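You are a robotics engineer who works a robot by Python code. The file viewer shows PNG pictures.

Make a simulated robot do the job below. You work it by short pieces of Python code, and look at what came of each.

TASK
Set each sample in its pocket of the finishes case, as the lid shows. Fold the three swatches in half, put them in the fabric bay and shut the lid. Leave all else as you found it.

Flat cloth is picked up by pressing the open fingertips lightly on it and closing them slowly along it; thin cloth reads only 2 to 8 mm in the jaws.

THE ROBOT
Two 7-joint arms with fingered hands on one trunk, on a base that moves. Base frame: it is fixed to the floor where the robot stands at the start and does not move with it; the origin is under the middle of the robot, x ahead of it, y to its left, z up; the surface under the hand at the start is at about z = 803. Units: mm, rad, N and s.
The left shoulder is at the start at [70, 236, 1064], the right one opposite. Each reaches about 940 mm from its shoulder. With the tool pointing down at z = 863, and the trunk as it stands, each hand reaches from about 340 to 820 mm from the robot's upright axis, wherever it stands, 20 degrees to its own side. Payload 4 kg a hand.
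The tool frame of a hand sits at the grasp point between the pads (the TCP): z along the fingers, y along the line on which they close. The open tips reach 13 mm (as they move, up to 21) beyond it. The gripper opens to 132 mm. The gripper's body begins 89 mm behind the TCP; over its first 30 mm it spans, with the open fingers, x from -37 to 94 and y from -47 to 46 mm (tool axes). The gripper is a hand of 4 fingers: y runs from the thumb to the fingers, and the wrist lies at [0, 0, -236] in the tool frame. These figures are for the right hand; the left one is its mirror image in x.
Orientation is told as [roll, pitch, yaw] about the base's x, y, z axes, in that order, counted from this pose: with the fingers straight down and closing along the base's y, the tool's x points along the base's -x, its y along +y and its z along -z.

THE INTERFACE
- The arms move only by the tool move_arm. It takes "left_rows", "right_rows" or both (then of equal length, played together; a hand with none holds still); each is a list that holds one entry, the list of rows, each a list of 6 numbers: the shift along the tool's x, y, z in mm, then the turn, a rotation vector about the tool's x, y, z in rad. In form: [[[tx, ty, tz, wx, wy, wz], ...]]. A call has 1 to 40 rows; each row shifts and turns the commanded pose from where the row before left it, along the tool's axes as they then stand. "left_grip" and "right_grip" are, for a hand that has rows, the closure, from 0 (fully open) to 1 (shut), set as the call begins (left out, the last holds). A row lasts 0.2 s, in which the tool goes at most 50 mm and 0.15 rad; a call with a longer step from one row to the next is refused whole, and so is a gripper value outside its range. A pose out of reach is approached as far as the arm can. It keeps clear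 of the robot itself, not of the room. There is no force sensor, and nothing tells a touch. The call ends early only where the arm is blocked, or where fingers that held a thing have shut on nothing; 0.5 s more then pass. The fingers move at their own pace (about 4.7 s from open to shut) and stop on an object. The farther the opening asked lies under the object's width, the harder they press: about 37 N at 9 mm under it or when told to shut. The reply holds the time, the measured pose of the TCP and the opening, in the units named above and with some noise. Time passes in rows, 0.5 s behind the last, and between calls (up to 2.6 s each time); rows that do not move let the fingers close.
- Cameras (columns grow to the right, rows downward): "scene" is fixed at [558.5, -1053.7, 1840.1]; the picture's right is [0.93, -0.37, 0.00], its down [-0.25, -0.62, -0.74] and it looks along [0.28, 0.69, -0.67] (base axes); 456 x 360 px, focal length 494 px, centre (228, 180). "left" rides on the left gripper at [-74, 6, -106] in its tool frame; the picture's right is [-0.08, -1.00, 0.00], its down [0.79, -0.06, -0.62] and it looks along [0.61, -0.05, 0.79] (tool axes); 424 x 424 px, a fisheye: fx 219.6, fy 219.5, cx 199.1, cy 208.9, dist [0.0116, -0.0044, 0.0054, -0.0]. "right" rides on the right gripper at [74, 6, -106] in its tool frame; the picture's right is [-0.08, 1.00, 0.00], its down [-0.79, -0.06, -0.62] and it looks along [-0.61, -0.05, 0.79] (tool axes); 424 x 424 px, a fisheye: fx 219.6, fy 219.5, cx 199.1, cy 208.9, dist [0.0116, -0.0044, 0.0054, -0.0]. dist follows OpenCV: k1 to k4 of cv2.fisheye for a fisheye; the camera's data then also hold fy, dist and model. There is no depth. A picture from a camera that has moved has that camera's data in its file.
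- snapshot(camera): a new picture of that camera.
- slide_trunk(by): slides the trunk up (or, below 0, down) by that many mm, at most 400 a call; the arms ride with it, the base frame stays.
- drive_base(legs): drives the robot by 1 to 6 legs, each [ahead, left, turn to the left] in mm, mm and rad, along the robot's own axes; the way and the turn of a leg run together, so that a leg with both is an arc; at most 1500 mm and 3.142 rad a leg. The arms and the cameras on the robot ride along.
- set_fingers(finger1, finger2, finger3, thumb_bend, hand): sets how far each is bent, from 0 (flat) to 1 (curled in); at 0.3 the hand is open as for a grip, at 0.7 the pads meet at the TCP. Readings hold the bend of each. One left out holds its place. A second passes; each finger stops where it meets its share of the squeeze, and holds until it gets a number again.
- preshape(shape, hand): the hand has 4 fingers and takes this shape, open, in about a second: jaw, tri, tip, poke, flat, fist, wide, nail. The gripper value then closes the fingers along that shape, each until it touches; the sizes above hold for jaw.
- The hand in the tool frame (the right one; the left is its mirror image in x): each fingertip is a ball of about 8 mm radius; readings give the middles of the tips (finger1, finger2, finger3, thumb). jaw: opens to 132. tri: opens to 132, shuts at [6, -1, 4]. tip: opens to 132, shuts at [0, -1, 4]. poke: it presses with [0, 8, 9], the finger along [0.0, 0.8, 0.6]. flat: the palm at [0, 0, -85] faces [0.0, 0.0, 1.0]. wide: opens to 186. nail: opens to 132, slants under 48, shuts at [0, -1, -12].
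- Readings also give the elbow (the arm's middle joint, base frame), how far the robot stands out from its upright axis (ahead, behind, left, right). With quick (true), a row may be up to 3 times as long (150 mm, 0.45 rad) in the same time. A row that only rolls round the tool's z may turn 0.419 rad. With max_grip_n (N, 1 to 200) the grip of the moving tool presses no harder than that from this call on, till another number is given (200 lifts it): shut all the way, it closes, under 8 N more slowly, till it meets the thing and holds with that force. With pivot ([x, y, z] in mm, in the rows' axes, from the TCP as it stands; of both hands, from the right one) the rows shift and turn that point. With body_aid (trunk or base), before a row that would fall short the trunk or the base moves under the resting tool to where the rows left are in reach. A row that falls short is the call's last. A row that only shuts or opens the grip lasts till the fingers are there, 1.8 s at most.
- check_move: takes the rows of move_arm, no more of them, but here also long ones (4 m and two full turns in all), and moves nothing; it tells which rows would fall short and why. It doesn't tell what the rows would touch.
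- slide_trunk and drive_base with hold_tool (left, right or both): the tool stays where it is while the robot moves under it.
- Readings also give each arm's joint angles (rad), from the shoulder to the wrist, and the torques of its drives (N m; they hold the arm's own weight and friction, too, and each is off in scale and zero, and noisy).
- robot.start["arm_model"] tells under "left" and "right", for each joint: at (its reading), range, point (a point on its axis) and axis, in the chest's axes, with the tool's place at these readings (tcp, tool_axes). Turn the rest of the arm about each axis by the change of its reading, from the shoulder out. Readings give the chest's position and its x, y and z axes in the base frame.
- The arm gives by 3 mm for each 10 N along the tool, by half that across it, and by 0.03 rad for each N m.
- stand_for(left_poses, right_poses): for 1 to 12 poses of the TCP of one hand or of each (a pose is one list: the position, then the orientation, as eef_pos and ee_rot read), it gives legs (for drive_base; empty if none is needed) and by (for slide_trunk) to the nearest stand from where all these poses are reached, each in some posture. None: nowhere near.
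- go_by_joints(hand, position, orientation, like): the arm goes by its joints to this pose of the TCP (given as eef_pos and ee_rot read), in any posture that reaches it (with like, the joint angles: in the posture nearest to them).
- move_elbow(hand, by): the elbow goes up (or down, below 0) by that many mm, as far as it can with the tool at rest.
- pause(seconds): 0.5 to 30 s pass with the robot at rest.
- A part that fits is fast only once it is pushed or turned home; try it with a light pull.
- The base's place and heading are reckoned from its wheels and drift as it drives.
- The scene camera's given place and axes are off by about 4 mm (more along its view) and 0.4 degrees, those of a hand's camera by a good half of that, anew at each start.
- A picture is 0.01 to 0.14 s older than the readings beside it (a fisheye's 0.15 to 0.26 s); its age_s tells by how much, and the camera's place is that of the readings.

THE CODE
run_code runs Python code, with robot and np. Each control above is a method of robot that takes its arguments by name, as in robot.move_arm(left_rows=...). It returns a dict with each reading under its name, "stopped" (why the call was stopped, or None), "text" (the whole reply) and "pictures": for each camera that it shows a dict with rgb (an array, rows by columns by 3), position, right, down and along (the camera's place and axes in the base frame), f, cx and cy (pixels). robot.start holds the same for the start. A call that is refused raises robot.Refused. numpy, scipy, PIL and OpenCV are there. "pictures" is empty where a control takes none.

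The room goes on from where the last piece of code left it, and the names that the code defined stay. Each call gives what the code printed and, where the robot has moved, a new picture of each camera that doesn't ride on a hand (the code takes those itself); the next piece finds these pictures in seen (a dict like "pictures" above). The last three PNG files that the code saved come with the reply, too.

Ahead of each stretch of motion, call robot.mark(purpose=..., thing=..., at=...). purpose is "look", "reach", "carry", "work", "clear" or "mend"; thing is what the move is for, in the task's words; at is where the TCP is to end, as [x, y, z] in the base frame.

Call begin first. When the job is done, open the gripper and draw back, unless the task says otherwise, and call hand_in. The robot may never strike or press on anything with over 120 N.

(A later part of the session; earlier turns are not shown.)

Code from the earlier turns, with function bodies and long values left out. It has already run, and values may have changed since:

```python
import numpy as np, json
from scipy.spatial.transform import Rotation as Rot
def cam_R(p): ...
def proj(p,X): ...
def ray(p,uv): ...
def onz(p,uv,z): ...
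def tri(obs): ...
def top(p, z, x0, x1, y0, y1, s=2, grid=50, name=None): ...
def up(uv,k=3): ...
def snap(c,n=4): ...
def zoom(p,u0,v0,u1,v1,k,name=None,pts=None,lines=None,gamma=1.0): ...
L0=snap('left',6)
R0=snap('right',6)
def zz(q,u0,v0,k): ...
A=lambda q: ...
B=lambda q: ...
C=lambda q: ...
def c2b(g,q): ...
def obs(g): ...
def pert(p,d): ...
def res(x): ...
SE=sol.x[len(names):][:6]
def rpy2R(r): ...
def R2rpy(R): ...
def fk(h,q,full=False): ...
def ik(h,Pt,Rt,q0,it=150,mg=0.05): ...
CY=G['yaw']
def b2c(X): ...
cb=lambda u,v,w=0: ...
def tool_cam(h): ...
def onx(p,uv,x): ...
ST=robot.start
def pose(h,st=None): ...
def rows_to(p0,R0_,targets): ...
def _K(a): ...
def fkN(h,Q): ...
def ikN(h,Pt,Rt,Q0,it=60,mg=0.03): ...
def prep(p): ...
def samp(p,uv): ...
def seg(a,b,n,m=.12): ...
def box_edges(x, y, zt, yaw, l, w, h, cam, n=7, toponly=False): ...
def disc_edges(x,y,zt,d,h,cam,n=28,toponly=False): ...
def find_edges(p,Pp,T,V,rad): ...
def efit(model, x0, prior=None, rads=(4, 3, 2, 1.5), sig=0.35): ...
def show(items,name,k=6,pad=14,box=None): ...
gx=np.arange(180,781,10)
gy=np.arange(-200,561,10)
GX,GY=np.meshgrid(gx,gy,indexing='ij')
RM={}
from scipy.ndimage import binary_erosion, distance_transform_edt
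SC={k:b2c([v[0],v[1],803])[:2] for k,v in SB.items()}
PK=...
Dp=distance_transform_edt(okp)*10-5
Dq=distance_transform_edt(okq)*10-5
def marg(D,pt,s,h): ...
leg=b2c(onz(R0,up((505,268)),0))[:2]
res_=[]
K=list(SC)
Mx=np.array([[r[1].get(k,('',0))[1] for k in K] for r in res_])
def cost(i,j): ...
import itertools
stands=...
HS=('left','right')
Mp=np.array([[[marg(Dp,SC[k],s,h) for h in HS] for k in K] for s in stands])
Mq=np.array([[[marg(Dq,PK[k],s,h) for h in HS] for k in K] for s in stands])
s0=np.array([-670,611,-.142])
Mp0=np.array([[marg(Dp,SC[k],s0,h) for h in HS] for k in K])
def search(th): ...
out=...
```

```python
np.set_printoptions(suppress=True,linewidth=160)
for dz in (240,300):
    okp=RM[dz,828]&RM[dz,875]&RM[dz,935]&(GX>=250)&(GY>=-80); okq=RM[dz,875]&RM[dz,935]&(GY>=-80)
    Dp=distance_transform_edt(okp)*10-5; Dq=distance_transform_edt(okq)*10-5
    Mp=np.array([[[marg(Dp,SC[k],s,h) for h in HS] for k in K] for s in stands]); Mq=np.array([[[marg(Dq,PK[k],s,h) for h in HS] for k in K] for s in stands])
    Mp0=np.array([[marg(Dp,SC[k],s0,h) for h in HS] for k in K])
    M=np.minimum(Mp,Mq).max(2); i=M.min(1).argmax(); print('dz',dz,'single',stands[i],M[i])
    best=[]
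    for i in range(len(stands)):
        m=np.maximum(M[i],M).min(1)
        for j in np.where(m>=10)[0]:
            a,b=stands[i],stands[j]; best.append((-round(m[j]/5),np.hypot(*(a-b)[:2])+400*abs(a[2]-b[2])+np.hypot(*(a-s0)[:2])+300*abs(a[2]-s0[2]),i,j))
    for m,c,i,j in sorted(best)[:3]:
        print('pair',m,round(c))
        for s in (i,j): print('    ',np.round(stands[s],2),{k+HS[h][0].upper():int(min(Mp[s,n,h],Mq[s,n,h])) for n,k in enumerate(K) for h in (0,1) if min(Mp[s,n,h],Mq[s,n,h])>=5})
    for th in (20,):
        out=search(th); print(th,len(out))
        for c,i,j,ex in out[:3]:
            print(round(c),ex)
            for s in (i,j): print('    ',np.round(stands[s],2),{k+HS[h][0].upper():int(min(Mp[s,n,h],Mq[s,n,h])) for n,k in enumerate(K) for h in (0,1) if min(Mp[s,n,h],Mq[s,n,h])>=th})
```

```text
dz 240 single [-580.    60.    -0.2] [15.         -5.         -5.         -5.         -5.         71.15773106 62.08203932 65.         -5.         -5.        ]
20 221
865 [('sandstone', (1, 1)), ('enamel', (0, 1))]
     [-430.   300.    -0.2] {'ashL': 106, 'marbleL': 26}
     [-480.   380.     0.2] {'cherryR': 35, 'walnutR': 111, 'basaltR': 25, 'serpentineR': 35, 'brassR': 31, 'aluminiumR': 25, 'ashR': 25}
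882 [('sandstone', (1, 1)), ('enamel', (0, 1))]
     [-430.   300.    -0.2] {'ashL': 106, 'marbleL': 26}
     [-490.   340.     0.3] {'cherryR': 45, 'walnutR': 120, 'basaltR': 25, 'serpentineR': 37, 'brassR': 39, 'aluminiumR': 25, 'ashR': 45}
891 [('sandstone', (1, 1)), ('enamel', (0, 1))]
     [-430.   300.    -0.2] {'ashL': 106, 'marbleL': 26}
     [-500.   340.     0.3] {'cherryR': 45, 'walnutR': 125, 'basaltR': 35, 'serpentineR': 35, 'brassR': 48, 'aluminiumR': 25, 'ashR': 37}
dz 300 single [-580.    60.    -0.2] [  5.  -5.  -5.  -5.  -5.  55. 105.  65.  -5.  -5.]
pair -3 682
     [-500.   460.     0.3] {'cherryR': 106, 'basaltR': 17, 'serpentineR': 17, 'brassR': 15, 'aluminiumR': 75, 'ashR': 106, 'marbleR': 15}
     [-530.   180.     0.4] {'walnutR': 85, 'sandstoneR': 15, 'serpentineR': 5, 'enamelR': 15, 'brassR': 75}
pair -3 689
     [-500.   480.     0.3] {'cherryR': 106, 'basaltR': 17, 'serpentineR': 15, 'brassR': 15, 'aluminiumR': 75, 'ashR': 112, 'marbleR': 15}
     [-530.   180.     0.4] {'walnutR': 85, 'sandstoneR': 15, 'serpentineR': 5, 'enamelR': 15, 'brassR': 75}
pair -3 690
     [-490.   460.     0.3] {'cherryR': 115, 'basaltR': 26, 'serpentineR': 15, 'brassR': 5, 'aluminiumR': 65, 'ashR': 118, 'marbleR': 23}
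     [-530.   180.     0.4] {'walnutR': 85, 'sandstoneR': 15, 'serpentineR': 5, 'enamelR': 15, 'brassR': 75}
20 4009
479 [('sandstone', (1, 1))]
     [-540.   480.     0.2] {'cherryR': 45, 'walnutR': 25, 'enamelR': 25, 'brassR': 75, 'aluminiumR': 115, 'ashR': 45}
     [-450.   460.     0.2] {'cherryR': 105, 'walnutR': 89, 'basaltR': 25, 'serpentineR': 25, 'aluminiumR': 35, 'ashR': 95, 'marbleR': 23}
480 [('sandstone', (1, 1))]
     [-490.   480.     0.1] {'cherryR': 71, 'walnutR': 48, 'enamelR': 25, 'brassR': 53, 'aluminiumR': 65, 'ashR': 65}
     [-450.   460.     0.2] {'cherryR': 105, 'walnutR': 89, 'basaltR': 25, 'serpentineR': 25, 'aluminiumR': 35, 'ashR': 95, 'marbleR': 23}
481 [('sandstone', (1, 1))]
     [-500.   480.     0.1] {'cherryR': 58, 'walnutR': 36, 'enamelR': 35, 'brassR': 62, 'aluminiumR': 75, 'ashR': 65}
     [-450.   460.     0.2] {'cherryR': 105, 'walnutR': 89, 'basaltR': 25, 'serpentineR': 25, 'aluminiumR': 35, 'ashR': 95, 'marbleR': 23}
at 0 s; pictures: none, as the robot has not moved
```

```python
rs=[robot.snapshot(camera='right') for i in range(6)]
print(rs[0].keys()); print(rs[0]['text'][:600])
print(np.array([r['pictures']['right']['position'] for r in rs])); print(np.array([r['pictures']['right']['along'] for r in rs]))
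for s in ((-500,470,.1),(-510,450,.1),(-510,440,.15),(-520,450,.15),(-450,460,.2),(-440,450,.2),(-440,440,.25),(-440,420,.25),(-430,440,.2)):
    s=np.array(s,float); print(s,{k[:4]:(int(marg(Dp,SC[k],s,'right')),int(marg(Dq,PK[k],s,'right'))) for k in K})
```

```text
dict_keys(['stopped', 'text', 'taken', 'pictures'])
taken
[[ 438.8 -383.7 1150.3]
 [ 438.8 -383.7 1150.3]
 [ 438.8 -383.7 1150.3]
 [ 438.8 -383.7 1150.3]
 [ 438.8 -383.7 1150.3]
 [ 438.8 -383.7 1150.3]]
[[ 0.6156 -0.0379 -0.7873]
 [ 0.6156 -0.0379 -0.7873]
 [ 0.6156 -0.0379 -0.7873]
 [ 0.6156 -0.0379 -0.7873]
 [ 0.6156 -0.0379 -0.7873]
 [ 0.6156 -0.0379 -0.7873]]
[-500.   470.     0.1] {'cher': (85, 62), 'waln': (153, 39), 'basa': (95, -5), 'sand': (62, -5), 'serp': (125, -5), 'enam': (35, 128), 'bras': (65, 156), 'alum': (85, 150), 'ash': (59, 65), 'marb': (-5, -5)}
[-510.   450.     0.1] {'cher': (65, 55), 'waln': (169, 39), 'basa': (105, -5), 'sand': (65, -5), 'serp': (135, -5), 'enam': (45, 125), 'bras': (77, 150), 'alum': (65, 146), 'ash': (37, 62), 'marb': (-5, -5)}
[-510.    440.      0.15] {'cher': (85, 62), 'waln': (165, 48), 'basa': (95, -5), 'sand': (48, -5), 'serp': (115, -5), 'enam': (25, 140), 'bras': (67, 156), 'alum': (75, 153), 'ash': (45, 65), 'marb': (-5, -5)}
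[-520.    450.      0.15] {'cher': (95, 58), 'waln': (172, 36), 'basa': (105, -5), 'sand': (62, -5), 'serp': (115, -5), 'enam': (35, 128), 'bras': (75, 145), 'alum': (85, 147), 'ash': (48, 55), 'marb': (-5, -5)}
[-450.   460.     0.2] {'cher': (105, 138), 'waln': (89, 121), 'basa': (25, 45), 'sand': (-5, 26), 'serp': (25, 36), 'enam': (-5, 210), 'bras': (-5, 195), 'alum': (35, 205), 'ash': (95, 143), 'marb': (23, 45)}
[-440.   450.     0.2] {'cher': (95, 143), 'waln': (84, 125), 'basa': (15, 62), 'sand': (-5, 39), 'serp': (15, 48), 'enam': (-5, 216), 'bras': (-5, 195), 'alum': (25, 201), 'ash': (85, 145), 'marb': (26, 55)}
[-440.    440.      0.25] {'cher': (105, 156), 'waln': (80, 147), 'basa': (5, 65), 'sand': (-5, 55), 'serp': (-5, 58), 'enam': (-5, 207), 'bras': (-5, 176), 'alum': (25, 187), 'ash': (95, 162), 'marb': (36, 75)}
[-440.    420.      0.25] {'cher': (85, 162), 'waln': (87, 143), 'basa': (5, 67), 'sand': (-5, 58), 'serp': (5, 67), 'enam': (-5, 209), 'bras': (-5, 185), 'alum': (35, 178), 'ash': (75, 155), 'marb': (17, 65)}
[-430.   440.     0.2] {'cher': (85, 156), 'waln': (77, 138), 'basa': (5, 65), 'sand': (-5, 45), 'serp': (5, 62), 'enam': (-5, 211), 'bras': (-5, 185), 'alum': (15, 184), 'ash': (75, 155), 'marb': (31, 65)}
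at 0 s; pictures: none, as the robot has not moved
```

```python
from scipy.spatial.transform import Slerp
from scipy.ndimage import gaussian_filter1d
def Ry(yaw): return rpy2R([0,0,yaw])
def chain(h,s,dz,poses,q0):
    q=np.array(q0,float)[None]; out=[]
    for (u,v,z,yaw) in poses:
        d=np.array([u,v])-s[:2]; c,sn=np.cos(s[2]),np.sin(s[2]); Pt=np.array([[c*d[0]+sn*d[1],-sn*d[0]+c*d[1],z-1064-dz]])
        q,e=ikN(h,Pt,Ry(yaw-s[2])[None],q,it=80,mg=.06); out.append((q[0].copy(),e[0],fkN(h,q)[2][0,3],Pt[0]))
    return out
s1=np.array([-505,460,.1])
for q,e,el,pt in chain('right',s1,300,[(-176,64,1000,-.785),(-176,64,828,-.785),(64,58,930,-.785),(64,58,872,-.785),(-76,372,828,-.3),(155,58,872,0),(-176,501,828,0),(38,549,828,0),(-162,159,828,1.57)],[1.6,.6,-1.9,1.6,-1.2,.4,1.5]):
    print(np.round(q,2),round(e,1),np.round(el),np.round(pt))
```

```text
[ 1.43  1.68 -1.64  2.34 -1.41 -0.14  1.54] 0.0 [  59. -583.   -0.] [ 288. -427. -364.]
[ 1.16  1.44 -1.97  2.02 -0.83 -0.36  1.33] 0.0 [ 129. -575.  -39.] [ 288. -427. -536.]
[ 1.44  1.04 -1.78  1.38 -1.25 -0.    1.23] 0.0 [ 266. -519.  -30.] [ 526. -457. -434.]
[ 1.34  0.98 -1.81  1.29 -1.12 -0.    1.2 ] 0.0 [ 277. -507.  -55.] [ 526. -457. -492.]
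[ 1.22  0.53 -1.84  1.76 -1.18 -0.38  1.59] 0.0 [ 358. -385. -115.] [ 418. -130. -536.]
[ 1.39  0.63 -2.02  0.69 -1.09  0.31  0.27] 0.0 [ 356. -416.  -66.] [ 617. -466. -492.]
[ 1.14  0.16 -1.85  1.76 -1.3  -0.48  1.69] 0.0 [ 380. -261. -150.] [ 331.    8. -536.]
[ 1.25 -0.09 -1.83  0.85 -1.19 -0.09  1.07] 0.0 [ 389. -171. -115.] [ 549.   34. -536.]
[ 1.43  1.14 -2.29  2.09 -0.82 -0.43 -0.67] 0.0 [ 229. -540.  -42.] [ 311. -334. -536.]
at 0 s; pictures: none, as the robot has not moved
```

```python
LOG=[]
def upd(r):
    global ST
    ST=r; LOG.append({k:v for k,v in r.items() if k not in('pictures','text')})
    if r.get('stopped'): print('STOPPED:',r['stopped'])
    return r
def brief(r=None,hs=('left','right')):
    r=r or ST
    for h in hs: print(h,r[h+'_eef_pos'],r[h+'_ee_rot'],'w',r[h+'_width'],'bend',r[h+'_bend'],'q',r[h+'_joint angles'])
    print('t',r['time_s'],'base',r['robot x, y, heading'],'chest',r['chest position'])
robot.mark(purpose='reach',thing='enamel sample',at=[563,-474,830])
r=upd(robot.slide_trunk(by=300,hold_tool='both')); print(r['text'])
```

```text
time_s: 4.9
left_eef_pos: [553.1, -5.7, 956.9]
left_ee_rot: [0.002, 0.004, -0.007]
left_width: 132.0
left_shape: jaw
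left_bend: [0.3, 0.3, 0.3, 0.3]
left_fingertips: [[-22.7, 74.0, 5.3], [-0.1, 73.8, 5.6], [22.8, 74.1, 4.5], [0.1, -76.1, 4.1]]
left_joint angles: [1.799, -0.024, -2.262, 1.398, -0.913, 0.337, -1.695]
left_joint torques: [22.97, 1.79, 11.07, -1.65, -0.34, -0.08, -0.02]
left_elbow: [411.9, 203.0, 1421.1]
right_eef_pos: [512.4, -388.8, 1043.4]
right_ee_rot: [0.007, 0.002, 0.004]
right_width: 132.0
right_shape: jaw
right_bend: [0.3, 0.3, 0.3, 0.3]
right_fingertips: [[24.1, 74.0, 4.8], [-0.3, 73.9, 4.6], [-23.5, 73.3, 4.9], [-0.7, -74.6, 4.8]]
right_joint angles: [-0.874, 2.292, 0.501, 1.803, -0.976, 0.318, 0.806]
right_joint torques: [18.15, 6.53, 7.71, -2.54, -0.16, 0.16, -0.02]
right_elbow: [272.0, -485.9, 1494.9]
trunk travel left (down, up): [-844.0, 96.0]
robot x, y, heading: [-4.0, -2.0, -0.001]
stands out: [660.0, 290.0, 300.0, 570.0]
chest position: [5.3, -2.3, 1361.7]
chest axes: [[1.0, 0.0, -0.004], [0.0, 1.0, 0.0016], [0.004, -0.0016, 1.0]]
at 5 s; pictures: scene
```

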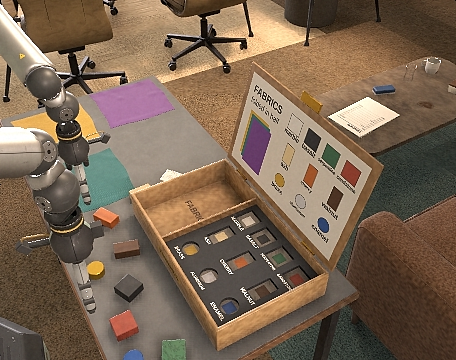

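```python
try:
    r=upd(robot.go_by_joints(hand='right',position=[284,-429,970],orientation=[0,0,-0.885],like=[1.35,1.55,-1.8,2.28,-1.25,-0.2,1.45])); print(r['text'])
except robot.Refused as e: print('refused',e)
```

```text
time_s: 10.9
left_eef_pos: [553.0, -5.5, 957.7]
left_ee_rot: [0.002, 0.004, -0.007]
left_width: 132.0
left_shape: jaw
left_bend: [0.3, 0.3, 0.3, 0.3]
left_fingertips: [[-22.7, 74.0, 5.3], [-0.1, 73.8, 5.6], [22.8, 74.1, 4.5], [0.1, -76.1, 4.1]]
left_joint angles: [1.798, -0.024, -2.264, 1.393, -0.913, 0.34, -1.698]
left_joint torques: [22.12, 1.31, 10.66, -2.24, -0.25, -0.21, 0.06]
left_elbow: [411.9, 203.0, 1421.1]
right_eef_pos: [283.5, -429.2, 970.3]
right_ee_rot: [0.0, -0.002, -0.889]
right_width: 132.0
right_shape: jaw
right_bend: [0.3, 0.3, 0.3, 0.3]
right_fingertips: [[24.1, 74.0, 4.8], [-0.3, 73.9, 4.6], [-23.5, 73.3, 4.9], [-0.7, -74.6, 4.8]]
right_joint angles: [1.253, 1.689, -1.59, 2.34, -1.3, -0.208, 1.511]
right_joint torques: [4.82, 5.38, 7.45, 1.58, 0.09, -0.1, -0.02]
right_elbow: [59.8, -584.0, 1365.0]
trunk travel left (down, up): [-844.0, 96.0]
robot x, y, heading: [-4.0, -2.0, -0.001]
stands out: [650.0, 290.0, 300.0, 660.0]
chest position: [4.1, -2.7, 1362.1]
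chest axes: [[1.0, 0.0, -0.0029], [0.0, 1.0, 0.0019], [0.0029, -0.0019, 1.0]]
at 11 s; pictures: scene
```

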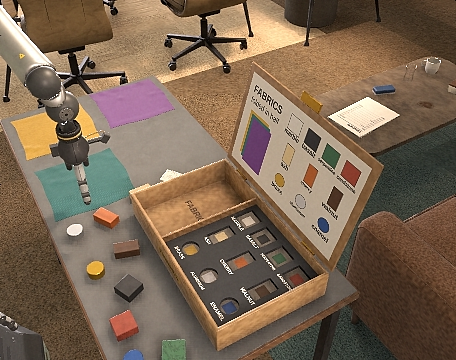

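```python
S1p=snap('scene',8); S1c=pert(S1p,SE)
top(S1c,804,330,1000,-50,760,1.6,name='a.png')
def leg_to(x,y,th):
    x0,y0,t0=ST['robot x, y, heading']; t=th-t0; d=np.array([x-x0,y-y0]); c,s=np.cos(t0),np.sin(t0); d=np.array([c*d[0]+s*d[1],-s*d[0]+c*d[1]])
    if abs(t)>1e-4:
        a,b=np.sin(t)/t,(1-np.cos(t))/t; d=np.linalg.solve([[a,-b],[b,a]],d)
    return [float(d[0]),float(d[1]),float(t)]
def stand_leg(s):
    X=cb(s[0],s[1]); return leg_to(X[0],X[1],CY+s[2])
lg=stand_leg(s1); print(lg)
r=upd(robot.drive_base(legs=[lg])); brief(); print(r['chest axes'])
R1=snap('right'); L1=snap('left')
zoom(R1,0,0,424,424,3,'b.png'); zoom(L1,0,0,424,424,3,'c.png')
```

```text
[168.84204690971694, -148.0600554998546, 0.24272604431129224]
left [725.3, -1.3, 956.5] [0.004, 0.005, 0.232] w 132.0 bend [0.3, 0.3, 0.3, 0.3] q [1.798, -0.024, -2.264, 1.391, -0.913, 0.34, -1.698]
right [563.7, -476.4, 969.2] [-0.002, 0.002, -0.649] w 132.0 bend [0.3, 0.3, 0.3, 0.3] q [1.253, 1.688, -1.59, 2.337, -1.3, -0.206, 1.511]
t 13.1 base [186.1, -125.2, 0.237] chest [191.3, -128.6, 1362.1]
[[0.9715, 0.237, -0.0042], [-0.237, 0.9715, 0.0028], [0.0047, -0.0018, 1.0]]
at 13 s; pictures: scene, a.png, b.png, c.png
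```

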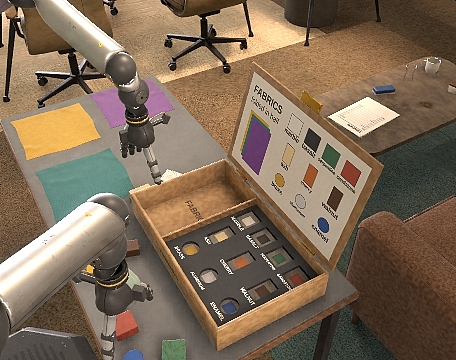

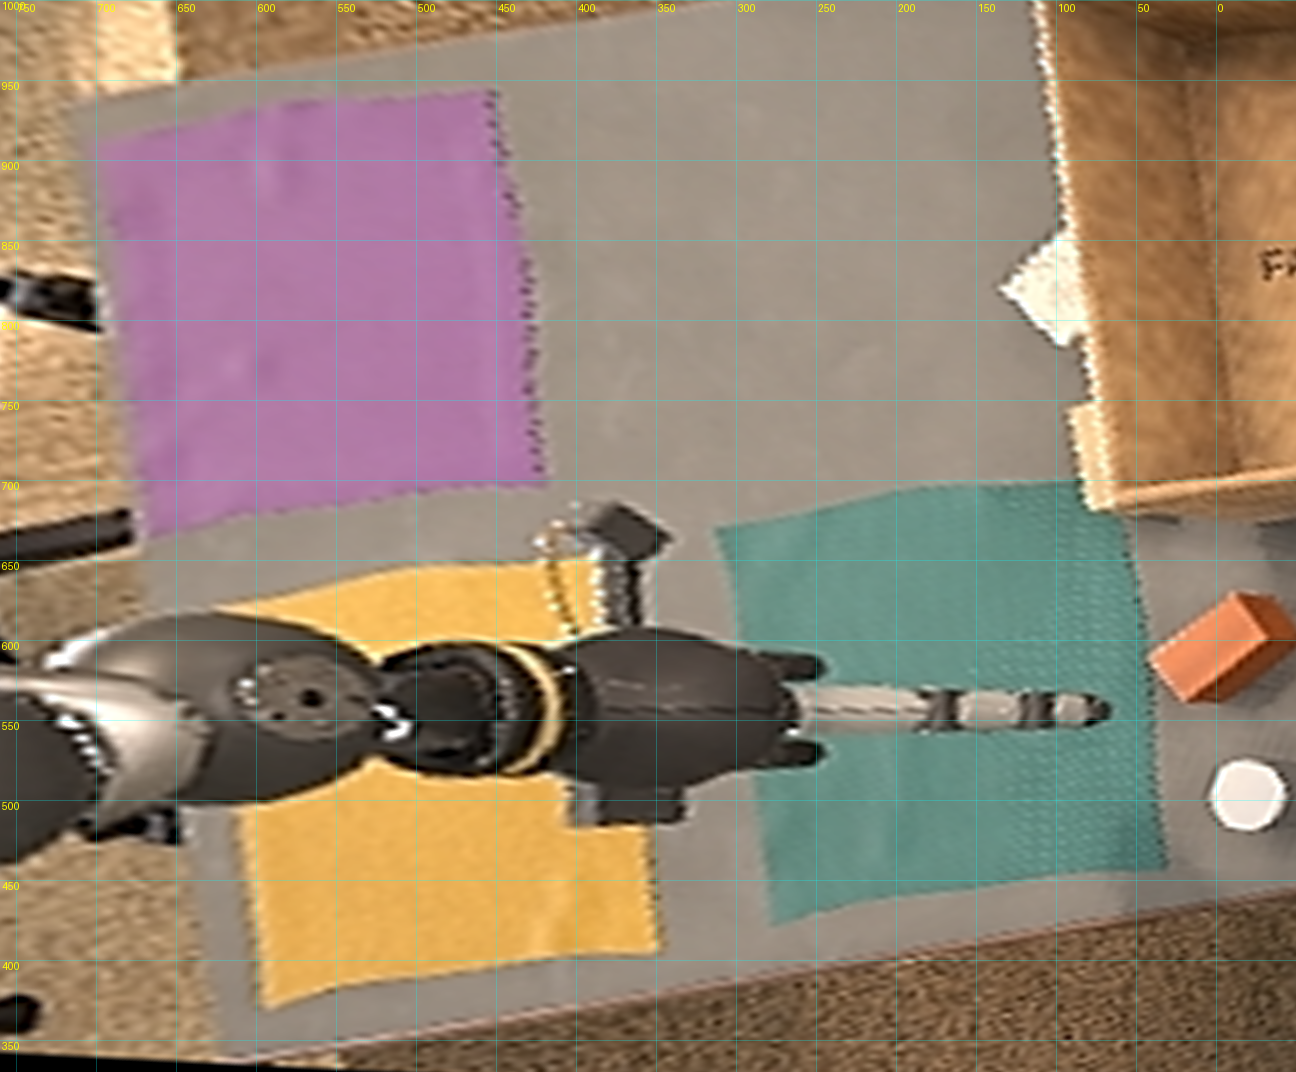

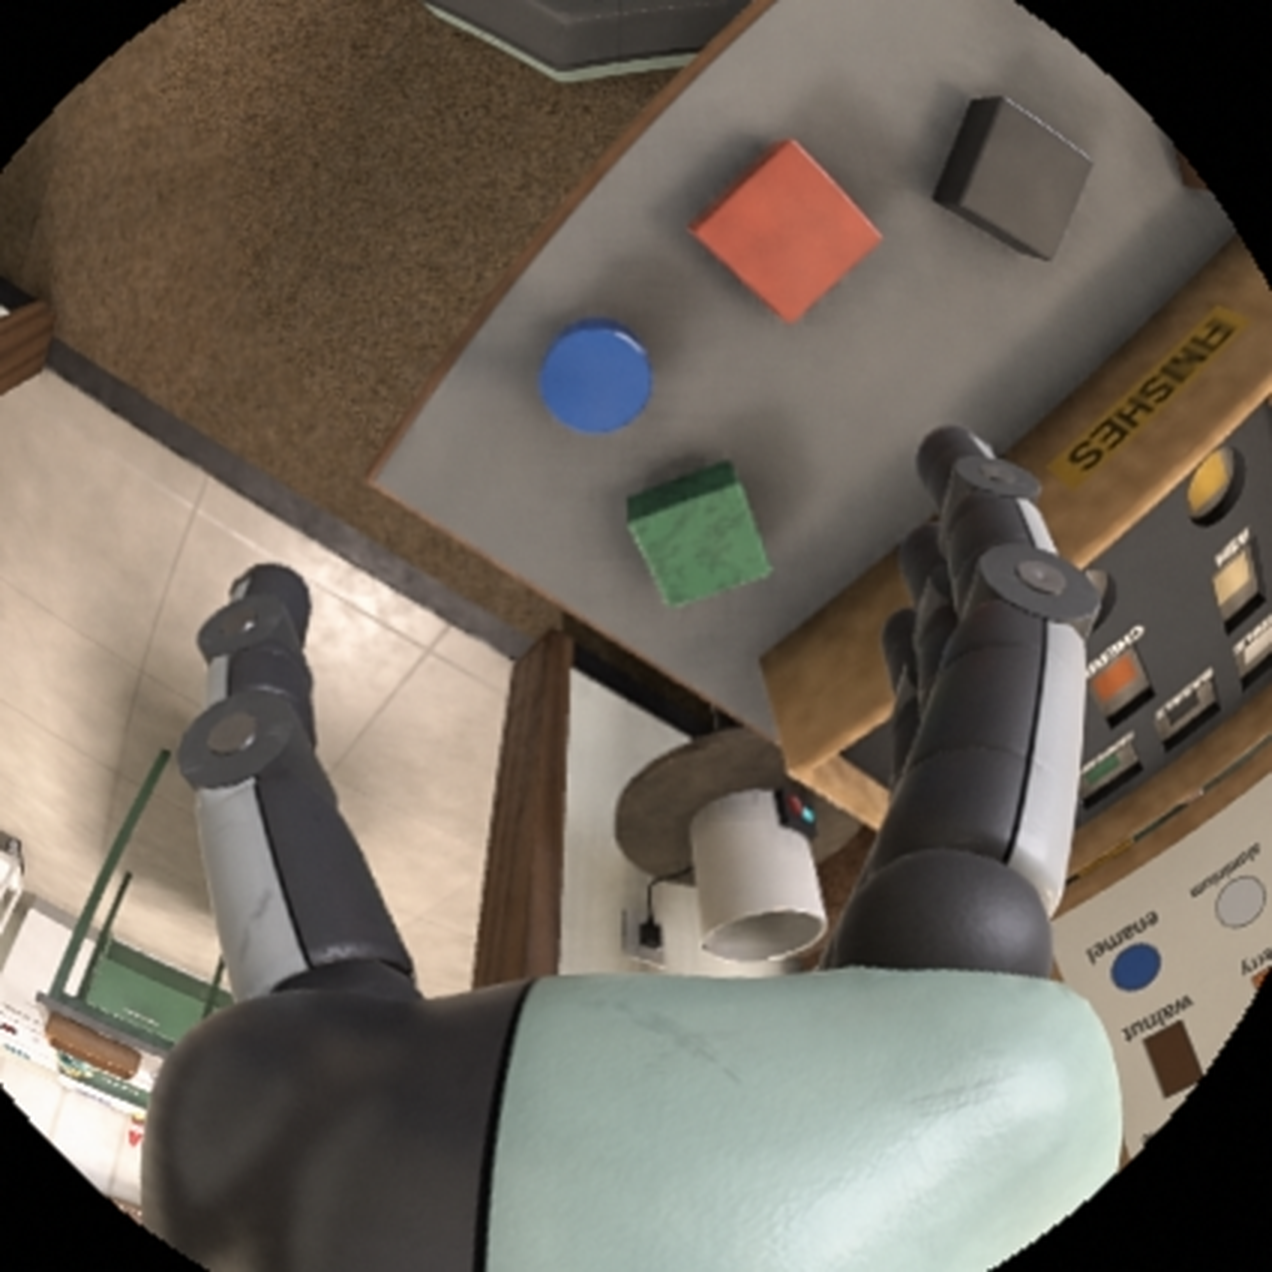

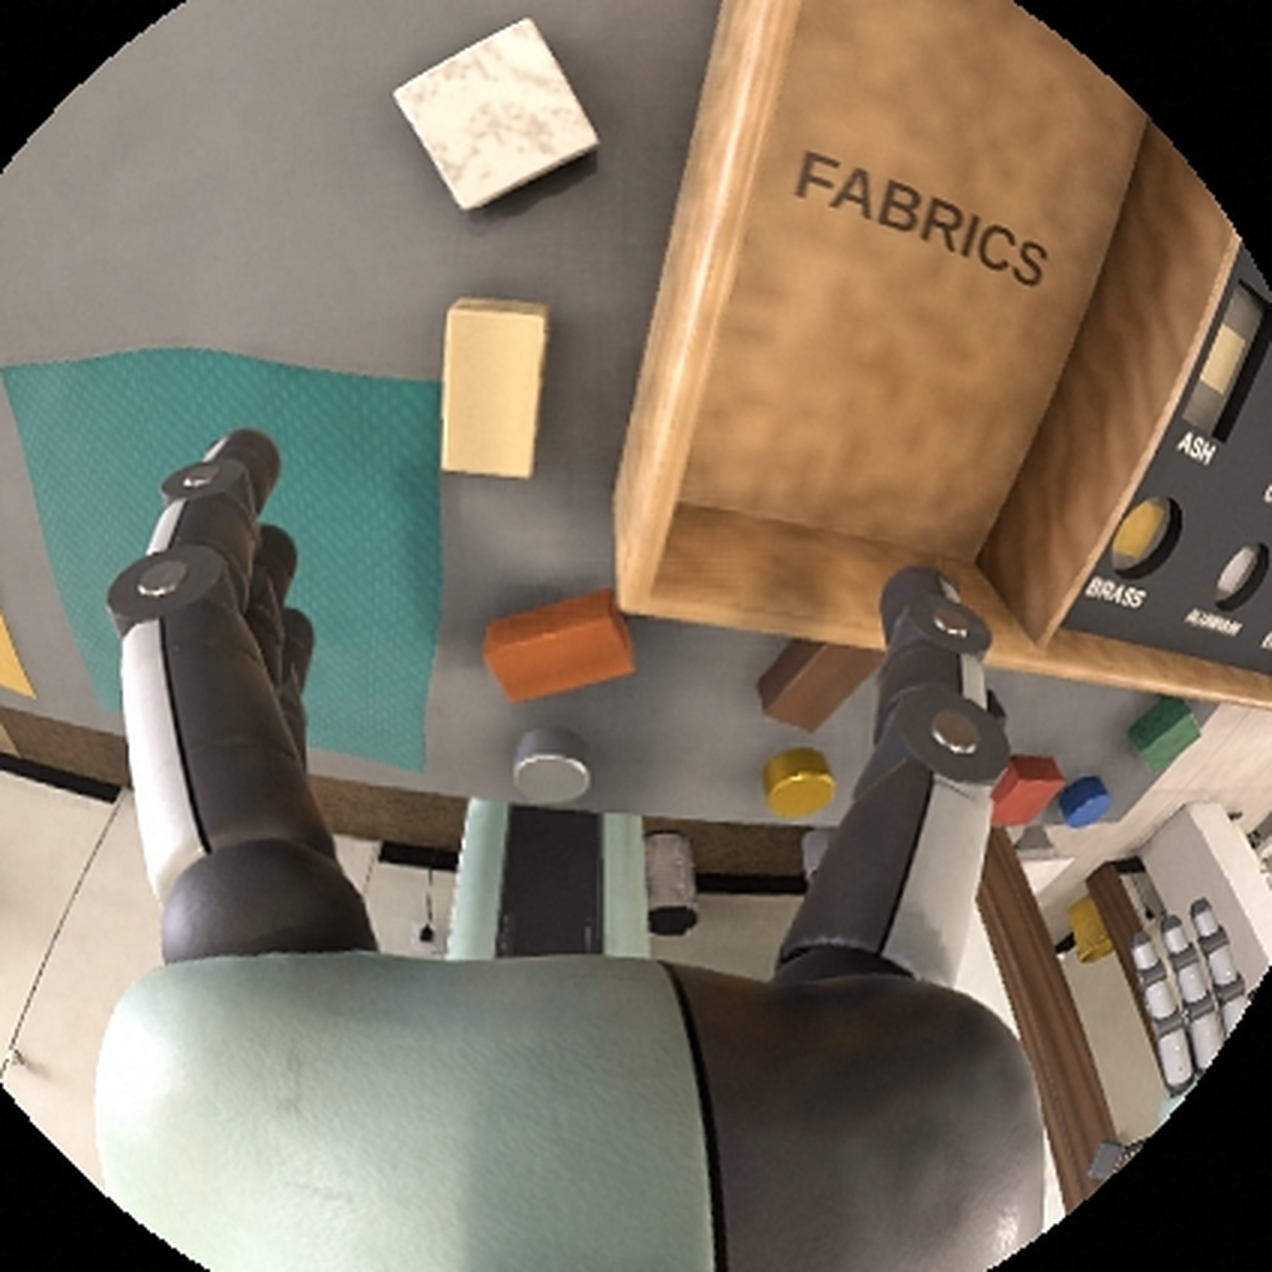

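```python
for uv in ((515,660),(572,665),(50,365)): X=onz(R1,up(uv),0); print('floor pt',np.round(X),np.round(b2c(X)))
DIM=dict(cherry=(64,34,24),walnut=(64,34,24),ash=(64,34,24),basalt=(50,50,24),sandstone=(50,50,24),serpentine=(50,50,24),marble=(50,50,24),enamel=(43,43,20),brass=(43,43,20),aluminium=(43,43,20))
DISC=('enamel','brass','aluminium')
def sedges(nm,p,x,y,zt,yaw,dim=None,toponly=False):
    l,w,h=dim if dim is not None else DIM[nm]
    return (p,)+(disc_edges(x,y,zt,l,h,p['position'],toponly=toponly) if nm in DISC else box_edges(x,y,zt,yaw,l,w,h,p['position'],toponly=toponly))
def score(p,Pp,T,V):
    uv=proj(p,Pp); t=proj(p,Pp+T)-uv; t/=np.linalg.norm(t,axis=1)[:,None]; n=np.stack([-t[:,1],t[:,0]],1)
    g=np.linalg.norm(samp(p,uv+1.2*n)-samp(p,uv-1.2*n),axis=1)
    ok=V.copy()
    if 'mask' in p: e=np.clip(np.round(uv).astype(int),0,423); ok&=~p['mask'][e[:,1],e[:,0]]
    return np.minimum(g,.12)[ok].sum()/max(V.sum(),1)
def fit_sample(nm,p,x,y,yaw,zb=803,rng=10,free=False,yawr=(0,)):
    h=DIM[nm][2]
    best=max(((score(*sedges(nm,p,x+a,y+b,zb+h,yaw+c)),x+a,y+b,yaw+c) for a in np.arange(-rng,rng+.1,2) for b in np.arange(-rng,rng+.1,2) for c in yawr))
    x0=np.array([best[1],best[2],best[3],*DIM[nm]],float)
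    md=lambda q:[sedges(nm,p,q[0],q[1],zb+q[5],q[2],q[3:6])]
    sd=np.array([5,5,.1,1.5,1.5,1.5]) if free else np.array([5,5,.1,.3,.3,.1])
    q,n,e=efit(md,x0,prior=lambda q:(q-x0)/sd,rads=(3,2,1.5))
    print(nm,np.round(q,2),'n',n,'e',round(e,2),'score',round(best[0],3)); return q,md(q)
items=[]; SM={}
for nm,p,x,y,yaw in (('enamel',R1,563,-474,0),('sandstone',R1,564,-378,.14),('serpentine',R1,652,-487,-.29),('basalt',R1,598,-278,.56),('marble',L1,812,70,.8),('ash',L1,706,36,.2)):
    SM[nm],it=fit_sample(nm,p,x,y,yaw,free=True,rng=12,yawr=(-.08,0,.08) if p is L1 else (0,)); items+=it
show(items,'a.png',k=6,pad=8)
for L in LOG[-1:]:
    for h,p in (('right',R1),('left',L1)):
        Rt=rpy2R(L[h+'_ee_rot']); print(h,np.round(Rt.T@(p['position']-L[h+'_eef_pos']),2),np.round(cam_R(p)@Rt,4).tolist())
```

```text
floor pt [ 1080. -1181.     0.] [ 236. -709. -803.]
floor pt [ 1173. -1098.     0.] [ 340. -640. -803.]
floor pt [ -110. -1368.     0.] [-968. -726. -803.]
enamel [ 563.66 -477.99    0.     43.51   43.     20.41] n 20 e 0.09 score 0.117
sandstone [ 564.37 -382.01    0.13   50.02   50.     24.01] n 14 e 0.0 score 0.117
serpentine [ 649.87 -492.35   -0.31   49.41   51.4    24.29] n 41 e 0.14 score 0.096
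basalt [ 600.18 -285.47    0.55   50.15   50.01   24.99] n 31 e 0.11 score 0.107
marble [810.59  63.6    0.76  50.01  51.37  24.22] n 21 e 0.03 score 0.12
ash [709.5   38.98   0.18  64.89  33.96  24.03] n 31 e 0.11 score 0.12
right [  73.87    6.04 -105.96] [[-0.0794, 0.9968, -0.0004], [-0.7847, -0.0626, -0.6166], [-0.6148, -0.0486, 0.7872]]
left [ -73.31    7.23 -106.54] [[-0.0763, -0.9972, -0.0012], [0.7841, -0.0593, -0.6177], [0.6159, -0.0481, 0.7863]]
at 13 s; pictures: a.png
```

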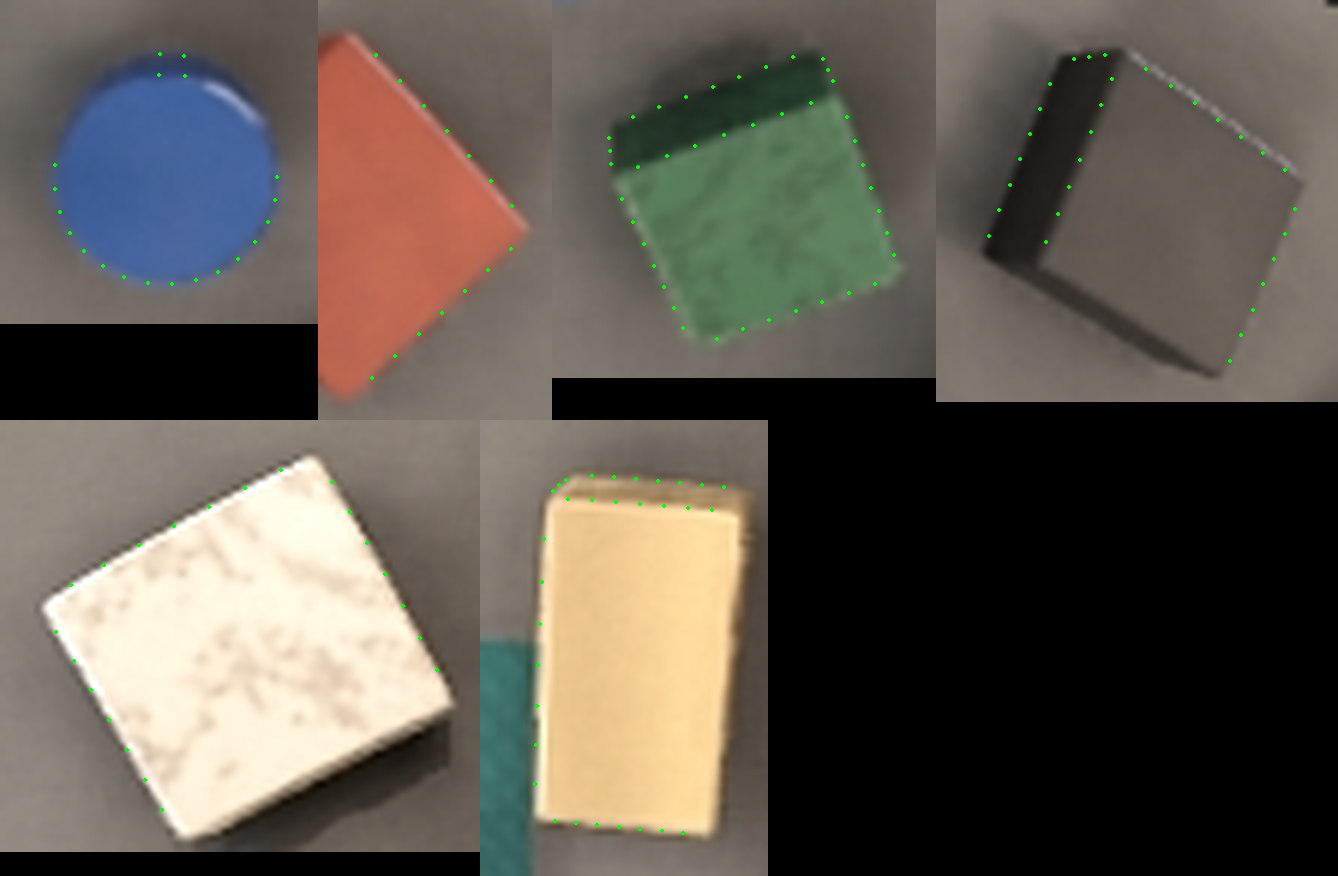

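```python
def box_edges(x,y,zt,yaw,l,w,h,cam,n=8,toponly=False):
    c,s=np.cos(yaw),np.sin(yaw); K_=[np.array([x+c*a*l/2-s*b*w/2,y+s*a*l/2+c*b*w/2,zt]) for a,b in((1,1),(-1,1),(-1,-1),(1,-1))]
    dz=np.array([0,0,h]); Pp=[];T=[];V=[]; vis=[]
    for i in range(4):
        m=(K_[i]+K_[(i+1)%4])/2; nrm=m-[x,y,zt]; nrm/=np.linalg.norm(nrm); d=cam-m; vis.append(nrm@d/np.linalg.norm(d))
    for i in range(4):
        a,b=K_[i],K_[(i+1)%4]
        for (pa,pb,nn,v) in ((a,b,n,vis[i]<=0 or vis[i]>.2),(a-dz,b-dz,n,vis[i]>0 and not toponly),(a,a-dz,3,(max(vis[i],vis[i-1])>.2 and min(vis[i],vis[i-1])<0) and not toponly)):
            q,t=seg(pa,pb,nn,.12 if nn>3 else .25); Pp.append(q);T.append(t);V+=[v]*nn
    return np.concatenate(Pp),np.concatenate(T),np.array(V)
def disc_edges(x,y,zt,d,h,cam,n=36,toponly=False):
    a=np.arange(n)*2*np.pi/n; nr=np.stack([np.cos(a),np.sin(a),0*a],1); q=np.array([x,y,zt])+nr*d/2; t=np.stack([-np.sin(a),np.cos(a),0*a],1)
    dd=cam-q; v=(nr*dd).sum(1)/np.linalg.norm(dd,axis=1)
    return np.concatenate([q,q-[0,0,h]]),np.concatenate([t,t]),np.concatenate([(v<=0)|(v>.2),(v>0)&(not toponly)])
CMD={'right':(np.array([563.9,-476.3,969.5]),Ry(-.648)),'left':(np.array([725.3,-1.3,956.8]),rpy2R([.002,.003,.232]))}
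def W(p,R=None,v=45,n=None): return (np.array(p,float),R,v,n)
def plan(h,wps,sig=.55,total=None):
    p,R=CMD[h]; ts=[0.]; ps=[p]; Rs=[R]
    for q,Rq,v,n in wps:
        Rq=Rs[-1] if Rq is None else (Ry(Rq) if np.isscalar(Rq) else Rq)
        rv=Rot.from_matrix(Rs[-1].T@Rq).as_rotvec(); wm=.33 if np.hypot(rv[0],rv[1])<1e-4 else .135
        d=max(np.linalg.norm(q-ps[-1])/v,np.linalg.norm(rv)/wm,n or 0,1e-3)
        ts.append(ts[-1]+d); ps.append(q); Rs.append(Rq)
    ts=np.array(ts); pad=1.2*sig
    N=int(np.ceil(ts[-1]+2*pad-1e-6)) if total is None else total
    ts=pad+ts*(N-2*pad)/ts[-1]
    tt=np.arange(-60,N*20+61)/20; tc=np.clip(tt,ts[0],ts[-1]); ps=np.array(ps)
    Pd=np.stack([np.interp(tc,ts,ps[:,i]) for i in range(3)],1); Qd=Slerp(ts,Rot.from_matrix(Rs))(tc).as_quat()
    for i in range(1,len(Qd)):
        if Qd[i]@Qd[i-1]<0: Qd[i]*=-1
    if sig>0: Pd=gaussian_filter1d(Pd,sig*20,axis=0,mode='nearest',truncate=2.2); Qd=gaussian_filter1d(Qd,sig*20,axis=0,mode='nearest',truncate=2.2)
    out=[(Pd[60+20*k],Rot.from_quat(Qd[60+20*k]).as_matrix()) for k in range(1,N)]+[(ps[-1],Rs[-1])]
    return out
def go(right=None,left=None,rg=None,lg=None,hold=0,check=True,dry=False,sig=.55,quiet=False,**kw):
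    pl={h:plan(h,w,sig) for h,w in (('right',right),('left',left)) if w}
    N=max(len(v) for v in pl.values())
    if kw.pop('sync',True): pl={h:plan(h,w,sig,N) for h,w in (('right',right),('left',left)) if w}
    a={}
    for h in pl:
        pl[h]+=[pl[h][-1]]*(N+hold-len(pl[h])); rows=np.array(rows_to(*CMD[h],pl[h])); rows[abs(rows)<1e-7]=0; a[h+'_rows']=[rows.tolist()]
    if check or dry:
        c=robot.check_move(**a); bad={k:v for k,v in c.items() if 'short' in k and v}
        if bad or dry:
            print('rows',N+hold,'check:',bad or 'ok')
            if bad or dry: return None
    if rg is not None: a['right_grip']=float(rg)
    if lg is not None: a['left_grip']=float(lg)
    r=upd(robot.move_arm(**a,**kw))
    for h in pl:
        CMD[h]=pl[h][-1]; p,R=pose(h); dp=p-CMD[h][0]; dr=Rot.from_matrix(R@CMD[h][1].T).as_rotvec()
        if not quiet: print(h,'rows',N+hold,'at',p,'rot',r[h+'_ee_rot'],'err',np.round(dp,1),np.round(dr,3),'w',r[h+'_width'],'bend',r[h+'_bend'],'t',r['time_s'])
    return r
def cpos(h): return CMD[h][0].copy()
def cyaw(h): return R2rpy(CMD[h][1])[2]
r=go(right=[W((563.7,-478,875),v=14)],left=[W((600,300,990))],rg=.42)
brief(); print(ST['right_fingertips'])
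R2=snap('right'); zoom(R2,0,0,424,424,3,'a.png')
```

```text
right rows 9 at [ 561.6 -476.9  876.1] rot [0.0, -0.004, -0.649] err [-2.1  1.1  1.1] [-0.002 -0.003 -0.001] w 77.4 bend [0.47, 0.47, 0.47, 0.47] t 15.9
left rows 9 at [597.6 301.4 990.9] rot [0.0, 0.002, 0.232] err [-2.4  1.4  0.9] [-0.002 -0.001  0.   ] w 132.0 bend [0.3, 0.3, 0.3, 0.3] t 15.9
left [597.6, 301.4, 990.9] [0.0, 0.002, 0.232] w 132.0 bend [0.3, 0.3, 0.3, 0.3] q [1.873, 0.892, -2.189, 1.833, -1.155, 0.086, -2.248]
right [561.6, -476.9, 876.1] [0.0, -0.004, -0.649] w 77.4 bend [0.47, 0.47, 0.47, 0.47] q [1.091, 1.567, -1.761, 2.157, -0.986, -0.358, 1.372]
t 15.9 base [186.1, -125.2, 0.237] chest [188.4, -125.7, 1362.5]
[[23.2, 45.8, 4.5], [-0.7, 46.2, 4.1], [-23.0, 45.1, 5.6], [-0.3, -47.8, 4.1]]
at 16 s; pictures: scene, a.png
```

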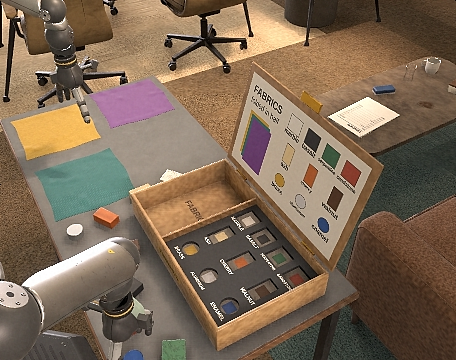

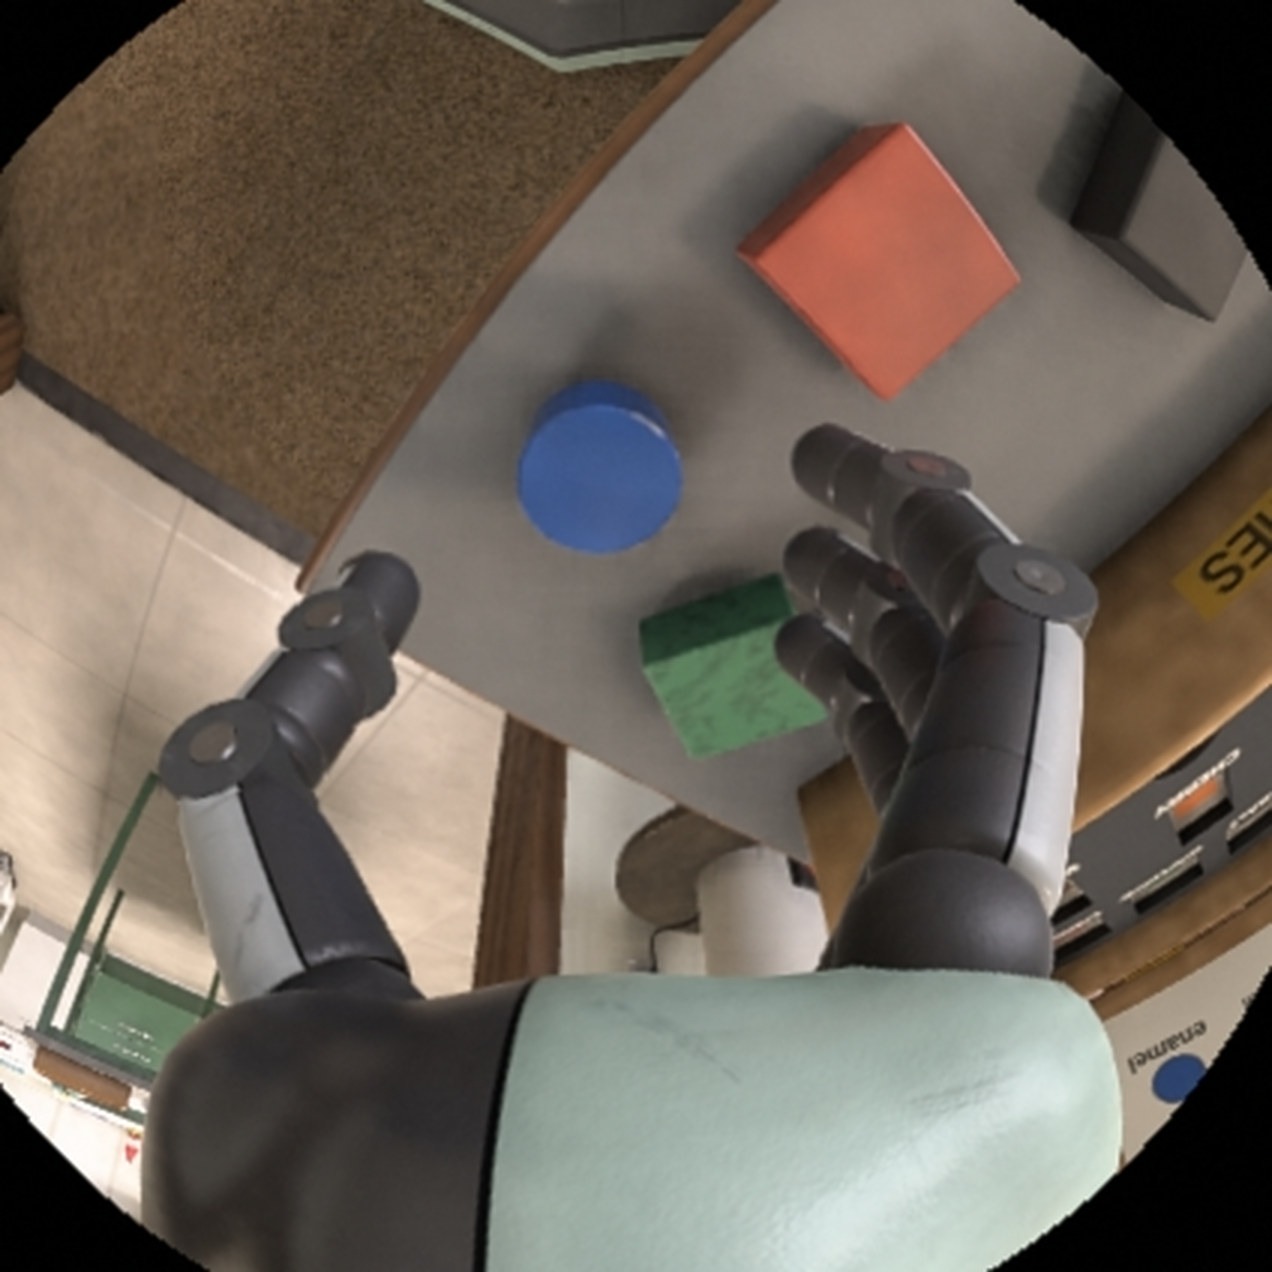

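```python
def mk_cam(h):
    p=dict(R0 if h=='right' else L0); p.pop('_f',None)
    if h=='right': pos=[73.9,6.05,-106]; M=np.array([[-0.0794,0.9968,-0.0004],[-0.7847,-0.0626,-0.6166],[-0.6148,-0.0486,0.7872]])
    else: pos=[-73.9,6.05,-106]; M=np.array([[-0.0794,-0.9968,0.0004],[0.7847,-0.0626,-0.6166],[0.6148,-0.0486,0.7872]])
    U,_,Vt=np.linalg.svd(M); M=U@Vt
    p.update(position=np.array(pos,float),right=M[0],down=M[1],along=M[2]); return p
TC={h:mk_cam(h) for h in HS}
def intool(p,h):
    q=dict(TC[h]); q['rgb']=p['rgb']; q.pop('_f',None); return q
Rt=rpy2R(ST['right_ee_rot']); print(np.round(Rt.T@(R2['position']-ST['right_eef_pos']),2),np.round(cam_R(R2)@Rt,4).tolist())
T2=intool(R2,'right')
def ball(p,c,r=8,n=40):
    c=np.array(c,float); d=c-p['position']; d/=np.linalg.norm(d); a=np.cross(d,[0,0,1.]); a/=np.linalg.norm(a); b=np.cross(d,a); t=np.arange(n)*2*np.pi/n
    return c+r*(np.cos(t)[:,None]*a+np.sin(t)[:,None]*b),-np.sin(t)[:,None]*a+np.cos(t)[:,None]*b,np.ones(n,bool)
tips=[(23,45.7,4.7),(0,45.7,4.7),(-23,45.7,4.7),(0,-47.7,4)]
Pp=[ball(T2,c) for c in tips]
show([(T2,)+tuple(np.concatenate([q[i] for q in Pp]) for i in range(3))],'a.png',k=6,box=(85,125,335,260))
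for n,uv,x in (('th small',(322,617),9),('th big',(212,742),11),('f1 small',(926,468),32),('f1 big',(1040,577),34)):
    print(n,np.round(onx(T2,up(uv),x),1))
for zb in (799,803,807):
    print(zb)
    for nm in ('enamel','sandstone'):
        for p in (R1,R2): q,it=fit_sample(nm,p,SM[nm][0],SM[nm][1],SM[nm][2],zb=zb,rng=4,free=True)
```

```text
[  73.67    6.17 -106.  ] [[-0.0788, 0.9968, 0.0011], [-0.7855, -0.0614, -0.6158], [-0.6138, -0.0493, 0.788]]
th small [  9.  -50.3 -14.5]
th big [ 11.  -57.8 -47.6]
f1 small [ 32.   54.8 -16.6]
f1 big [ 34.   55.  -50.5]
799
enamel [ 568.81 -482.53   -0.     47.18   43.      1.97] n 39 e 0.15 score 0.111
enamel [ 564.07 -478.59   -0.     44.5    43.     21.45] n 44 e 0.1 score 0.083
sandstone [ 566.86 -381.68    0.13   47.93   52.03   23.9 ] n 32 e 0.03 score 0.118
sandstone [ 563.39 -381.46    0.13   50.58   49.45   27.45] n 43 e 0.12 score 0.089
803
enamel [ 567.92 -481.71    0.     46.47   43.      2.04] n 39 e 0.15 score 0.115
enamel [ 562.81 -477.47   -0.     43.55   43.     20.96] n 44 e 0.1 score 0.096
sandstone [ 565.95 -382.38    0.13   47.15   51.19   23.87] n 32 e 0.03 score 0.112
sandstone [ 562.17 -382.43    0.13   49.53   48.39   26.75] n 43 e 0.12 score 0.103
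807
enamel [ 567.05 -480.88   -0.     45.74   43.      2.15] n 39 e 0.15 score 0.114
enamel [ 561.56 -476.33    0.     42.57   43.     20.43] n 44 e 0.12 score 0.105
sandstone [ 565.07 -383.09    0.13   46.35   50.41   23.77] n 32 e 0.06 score 0.109
sandstone [ 561.07 -384.42    0.13   48.48   49.28   26.1 ] n 43 e 0.11 score 0.102
at 16 s; pictures: a.png
```

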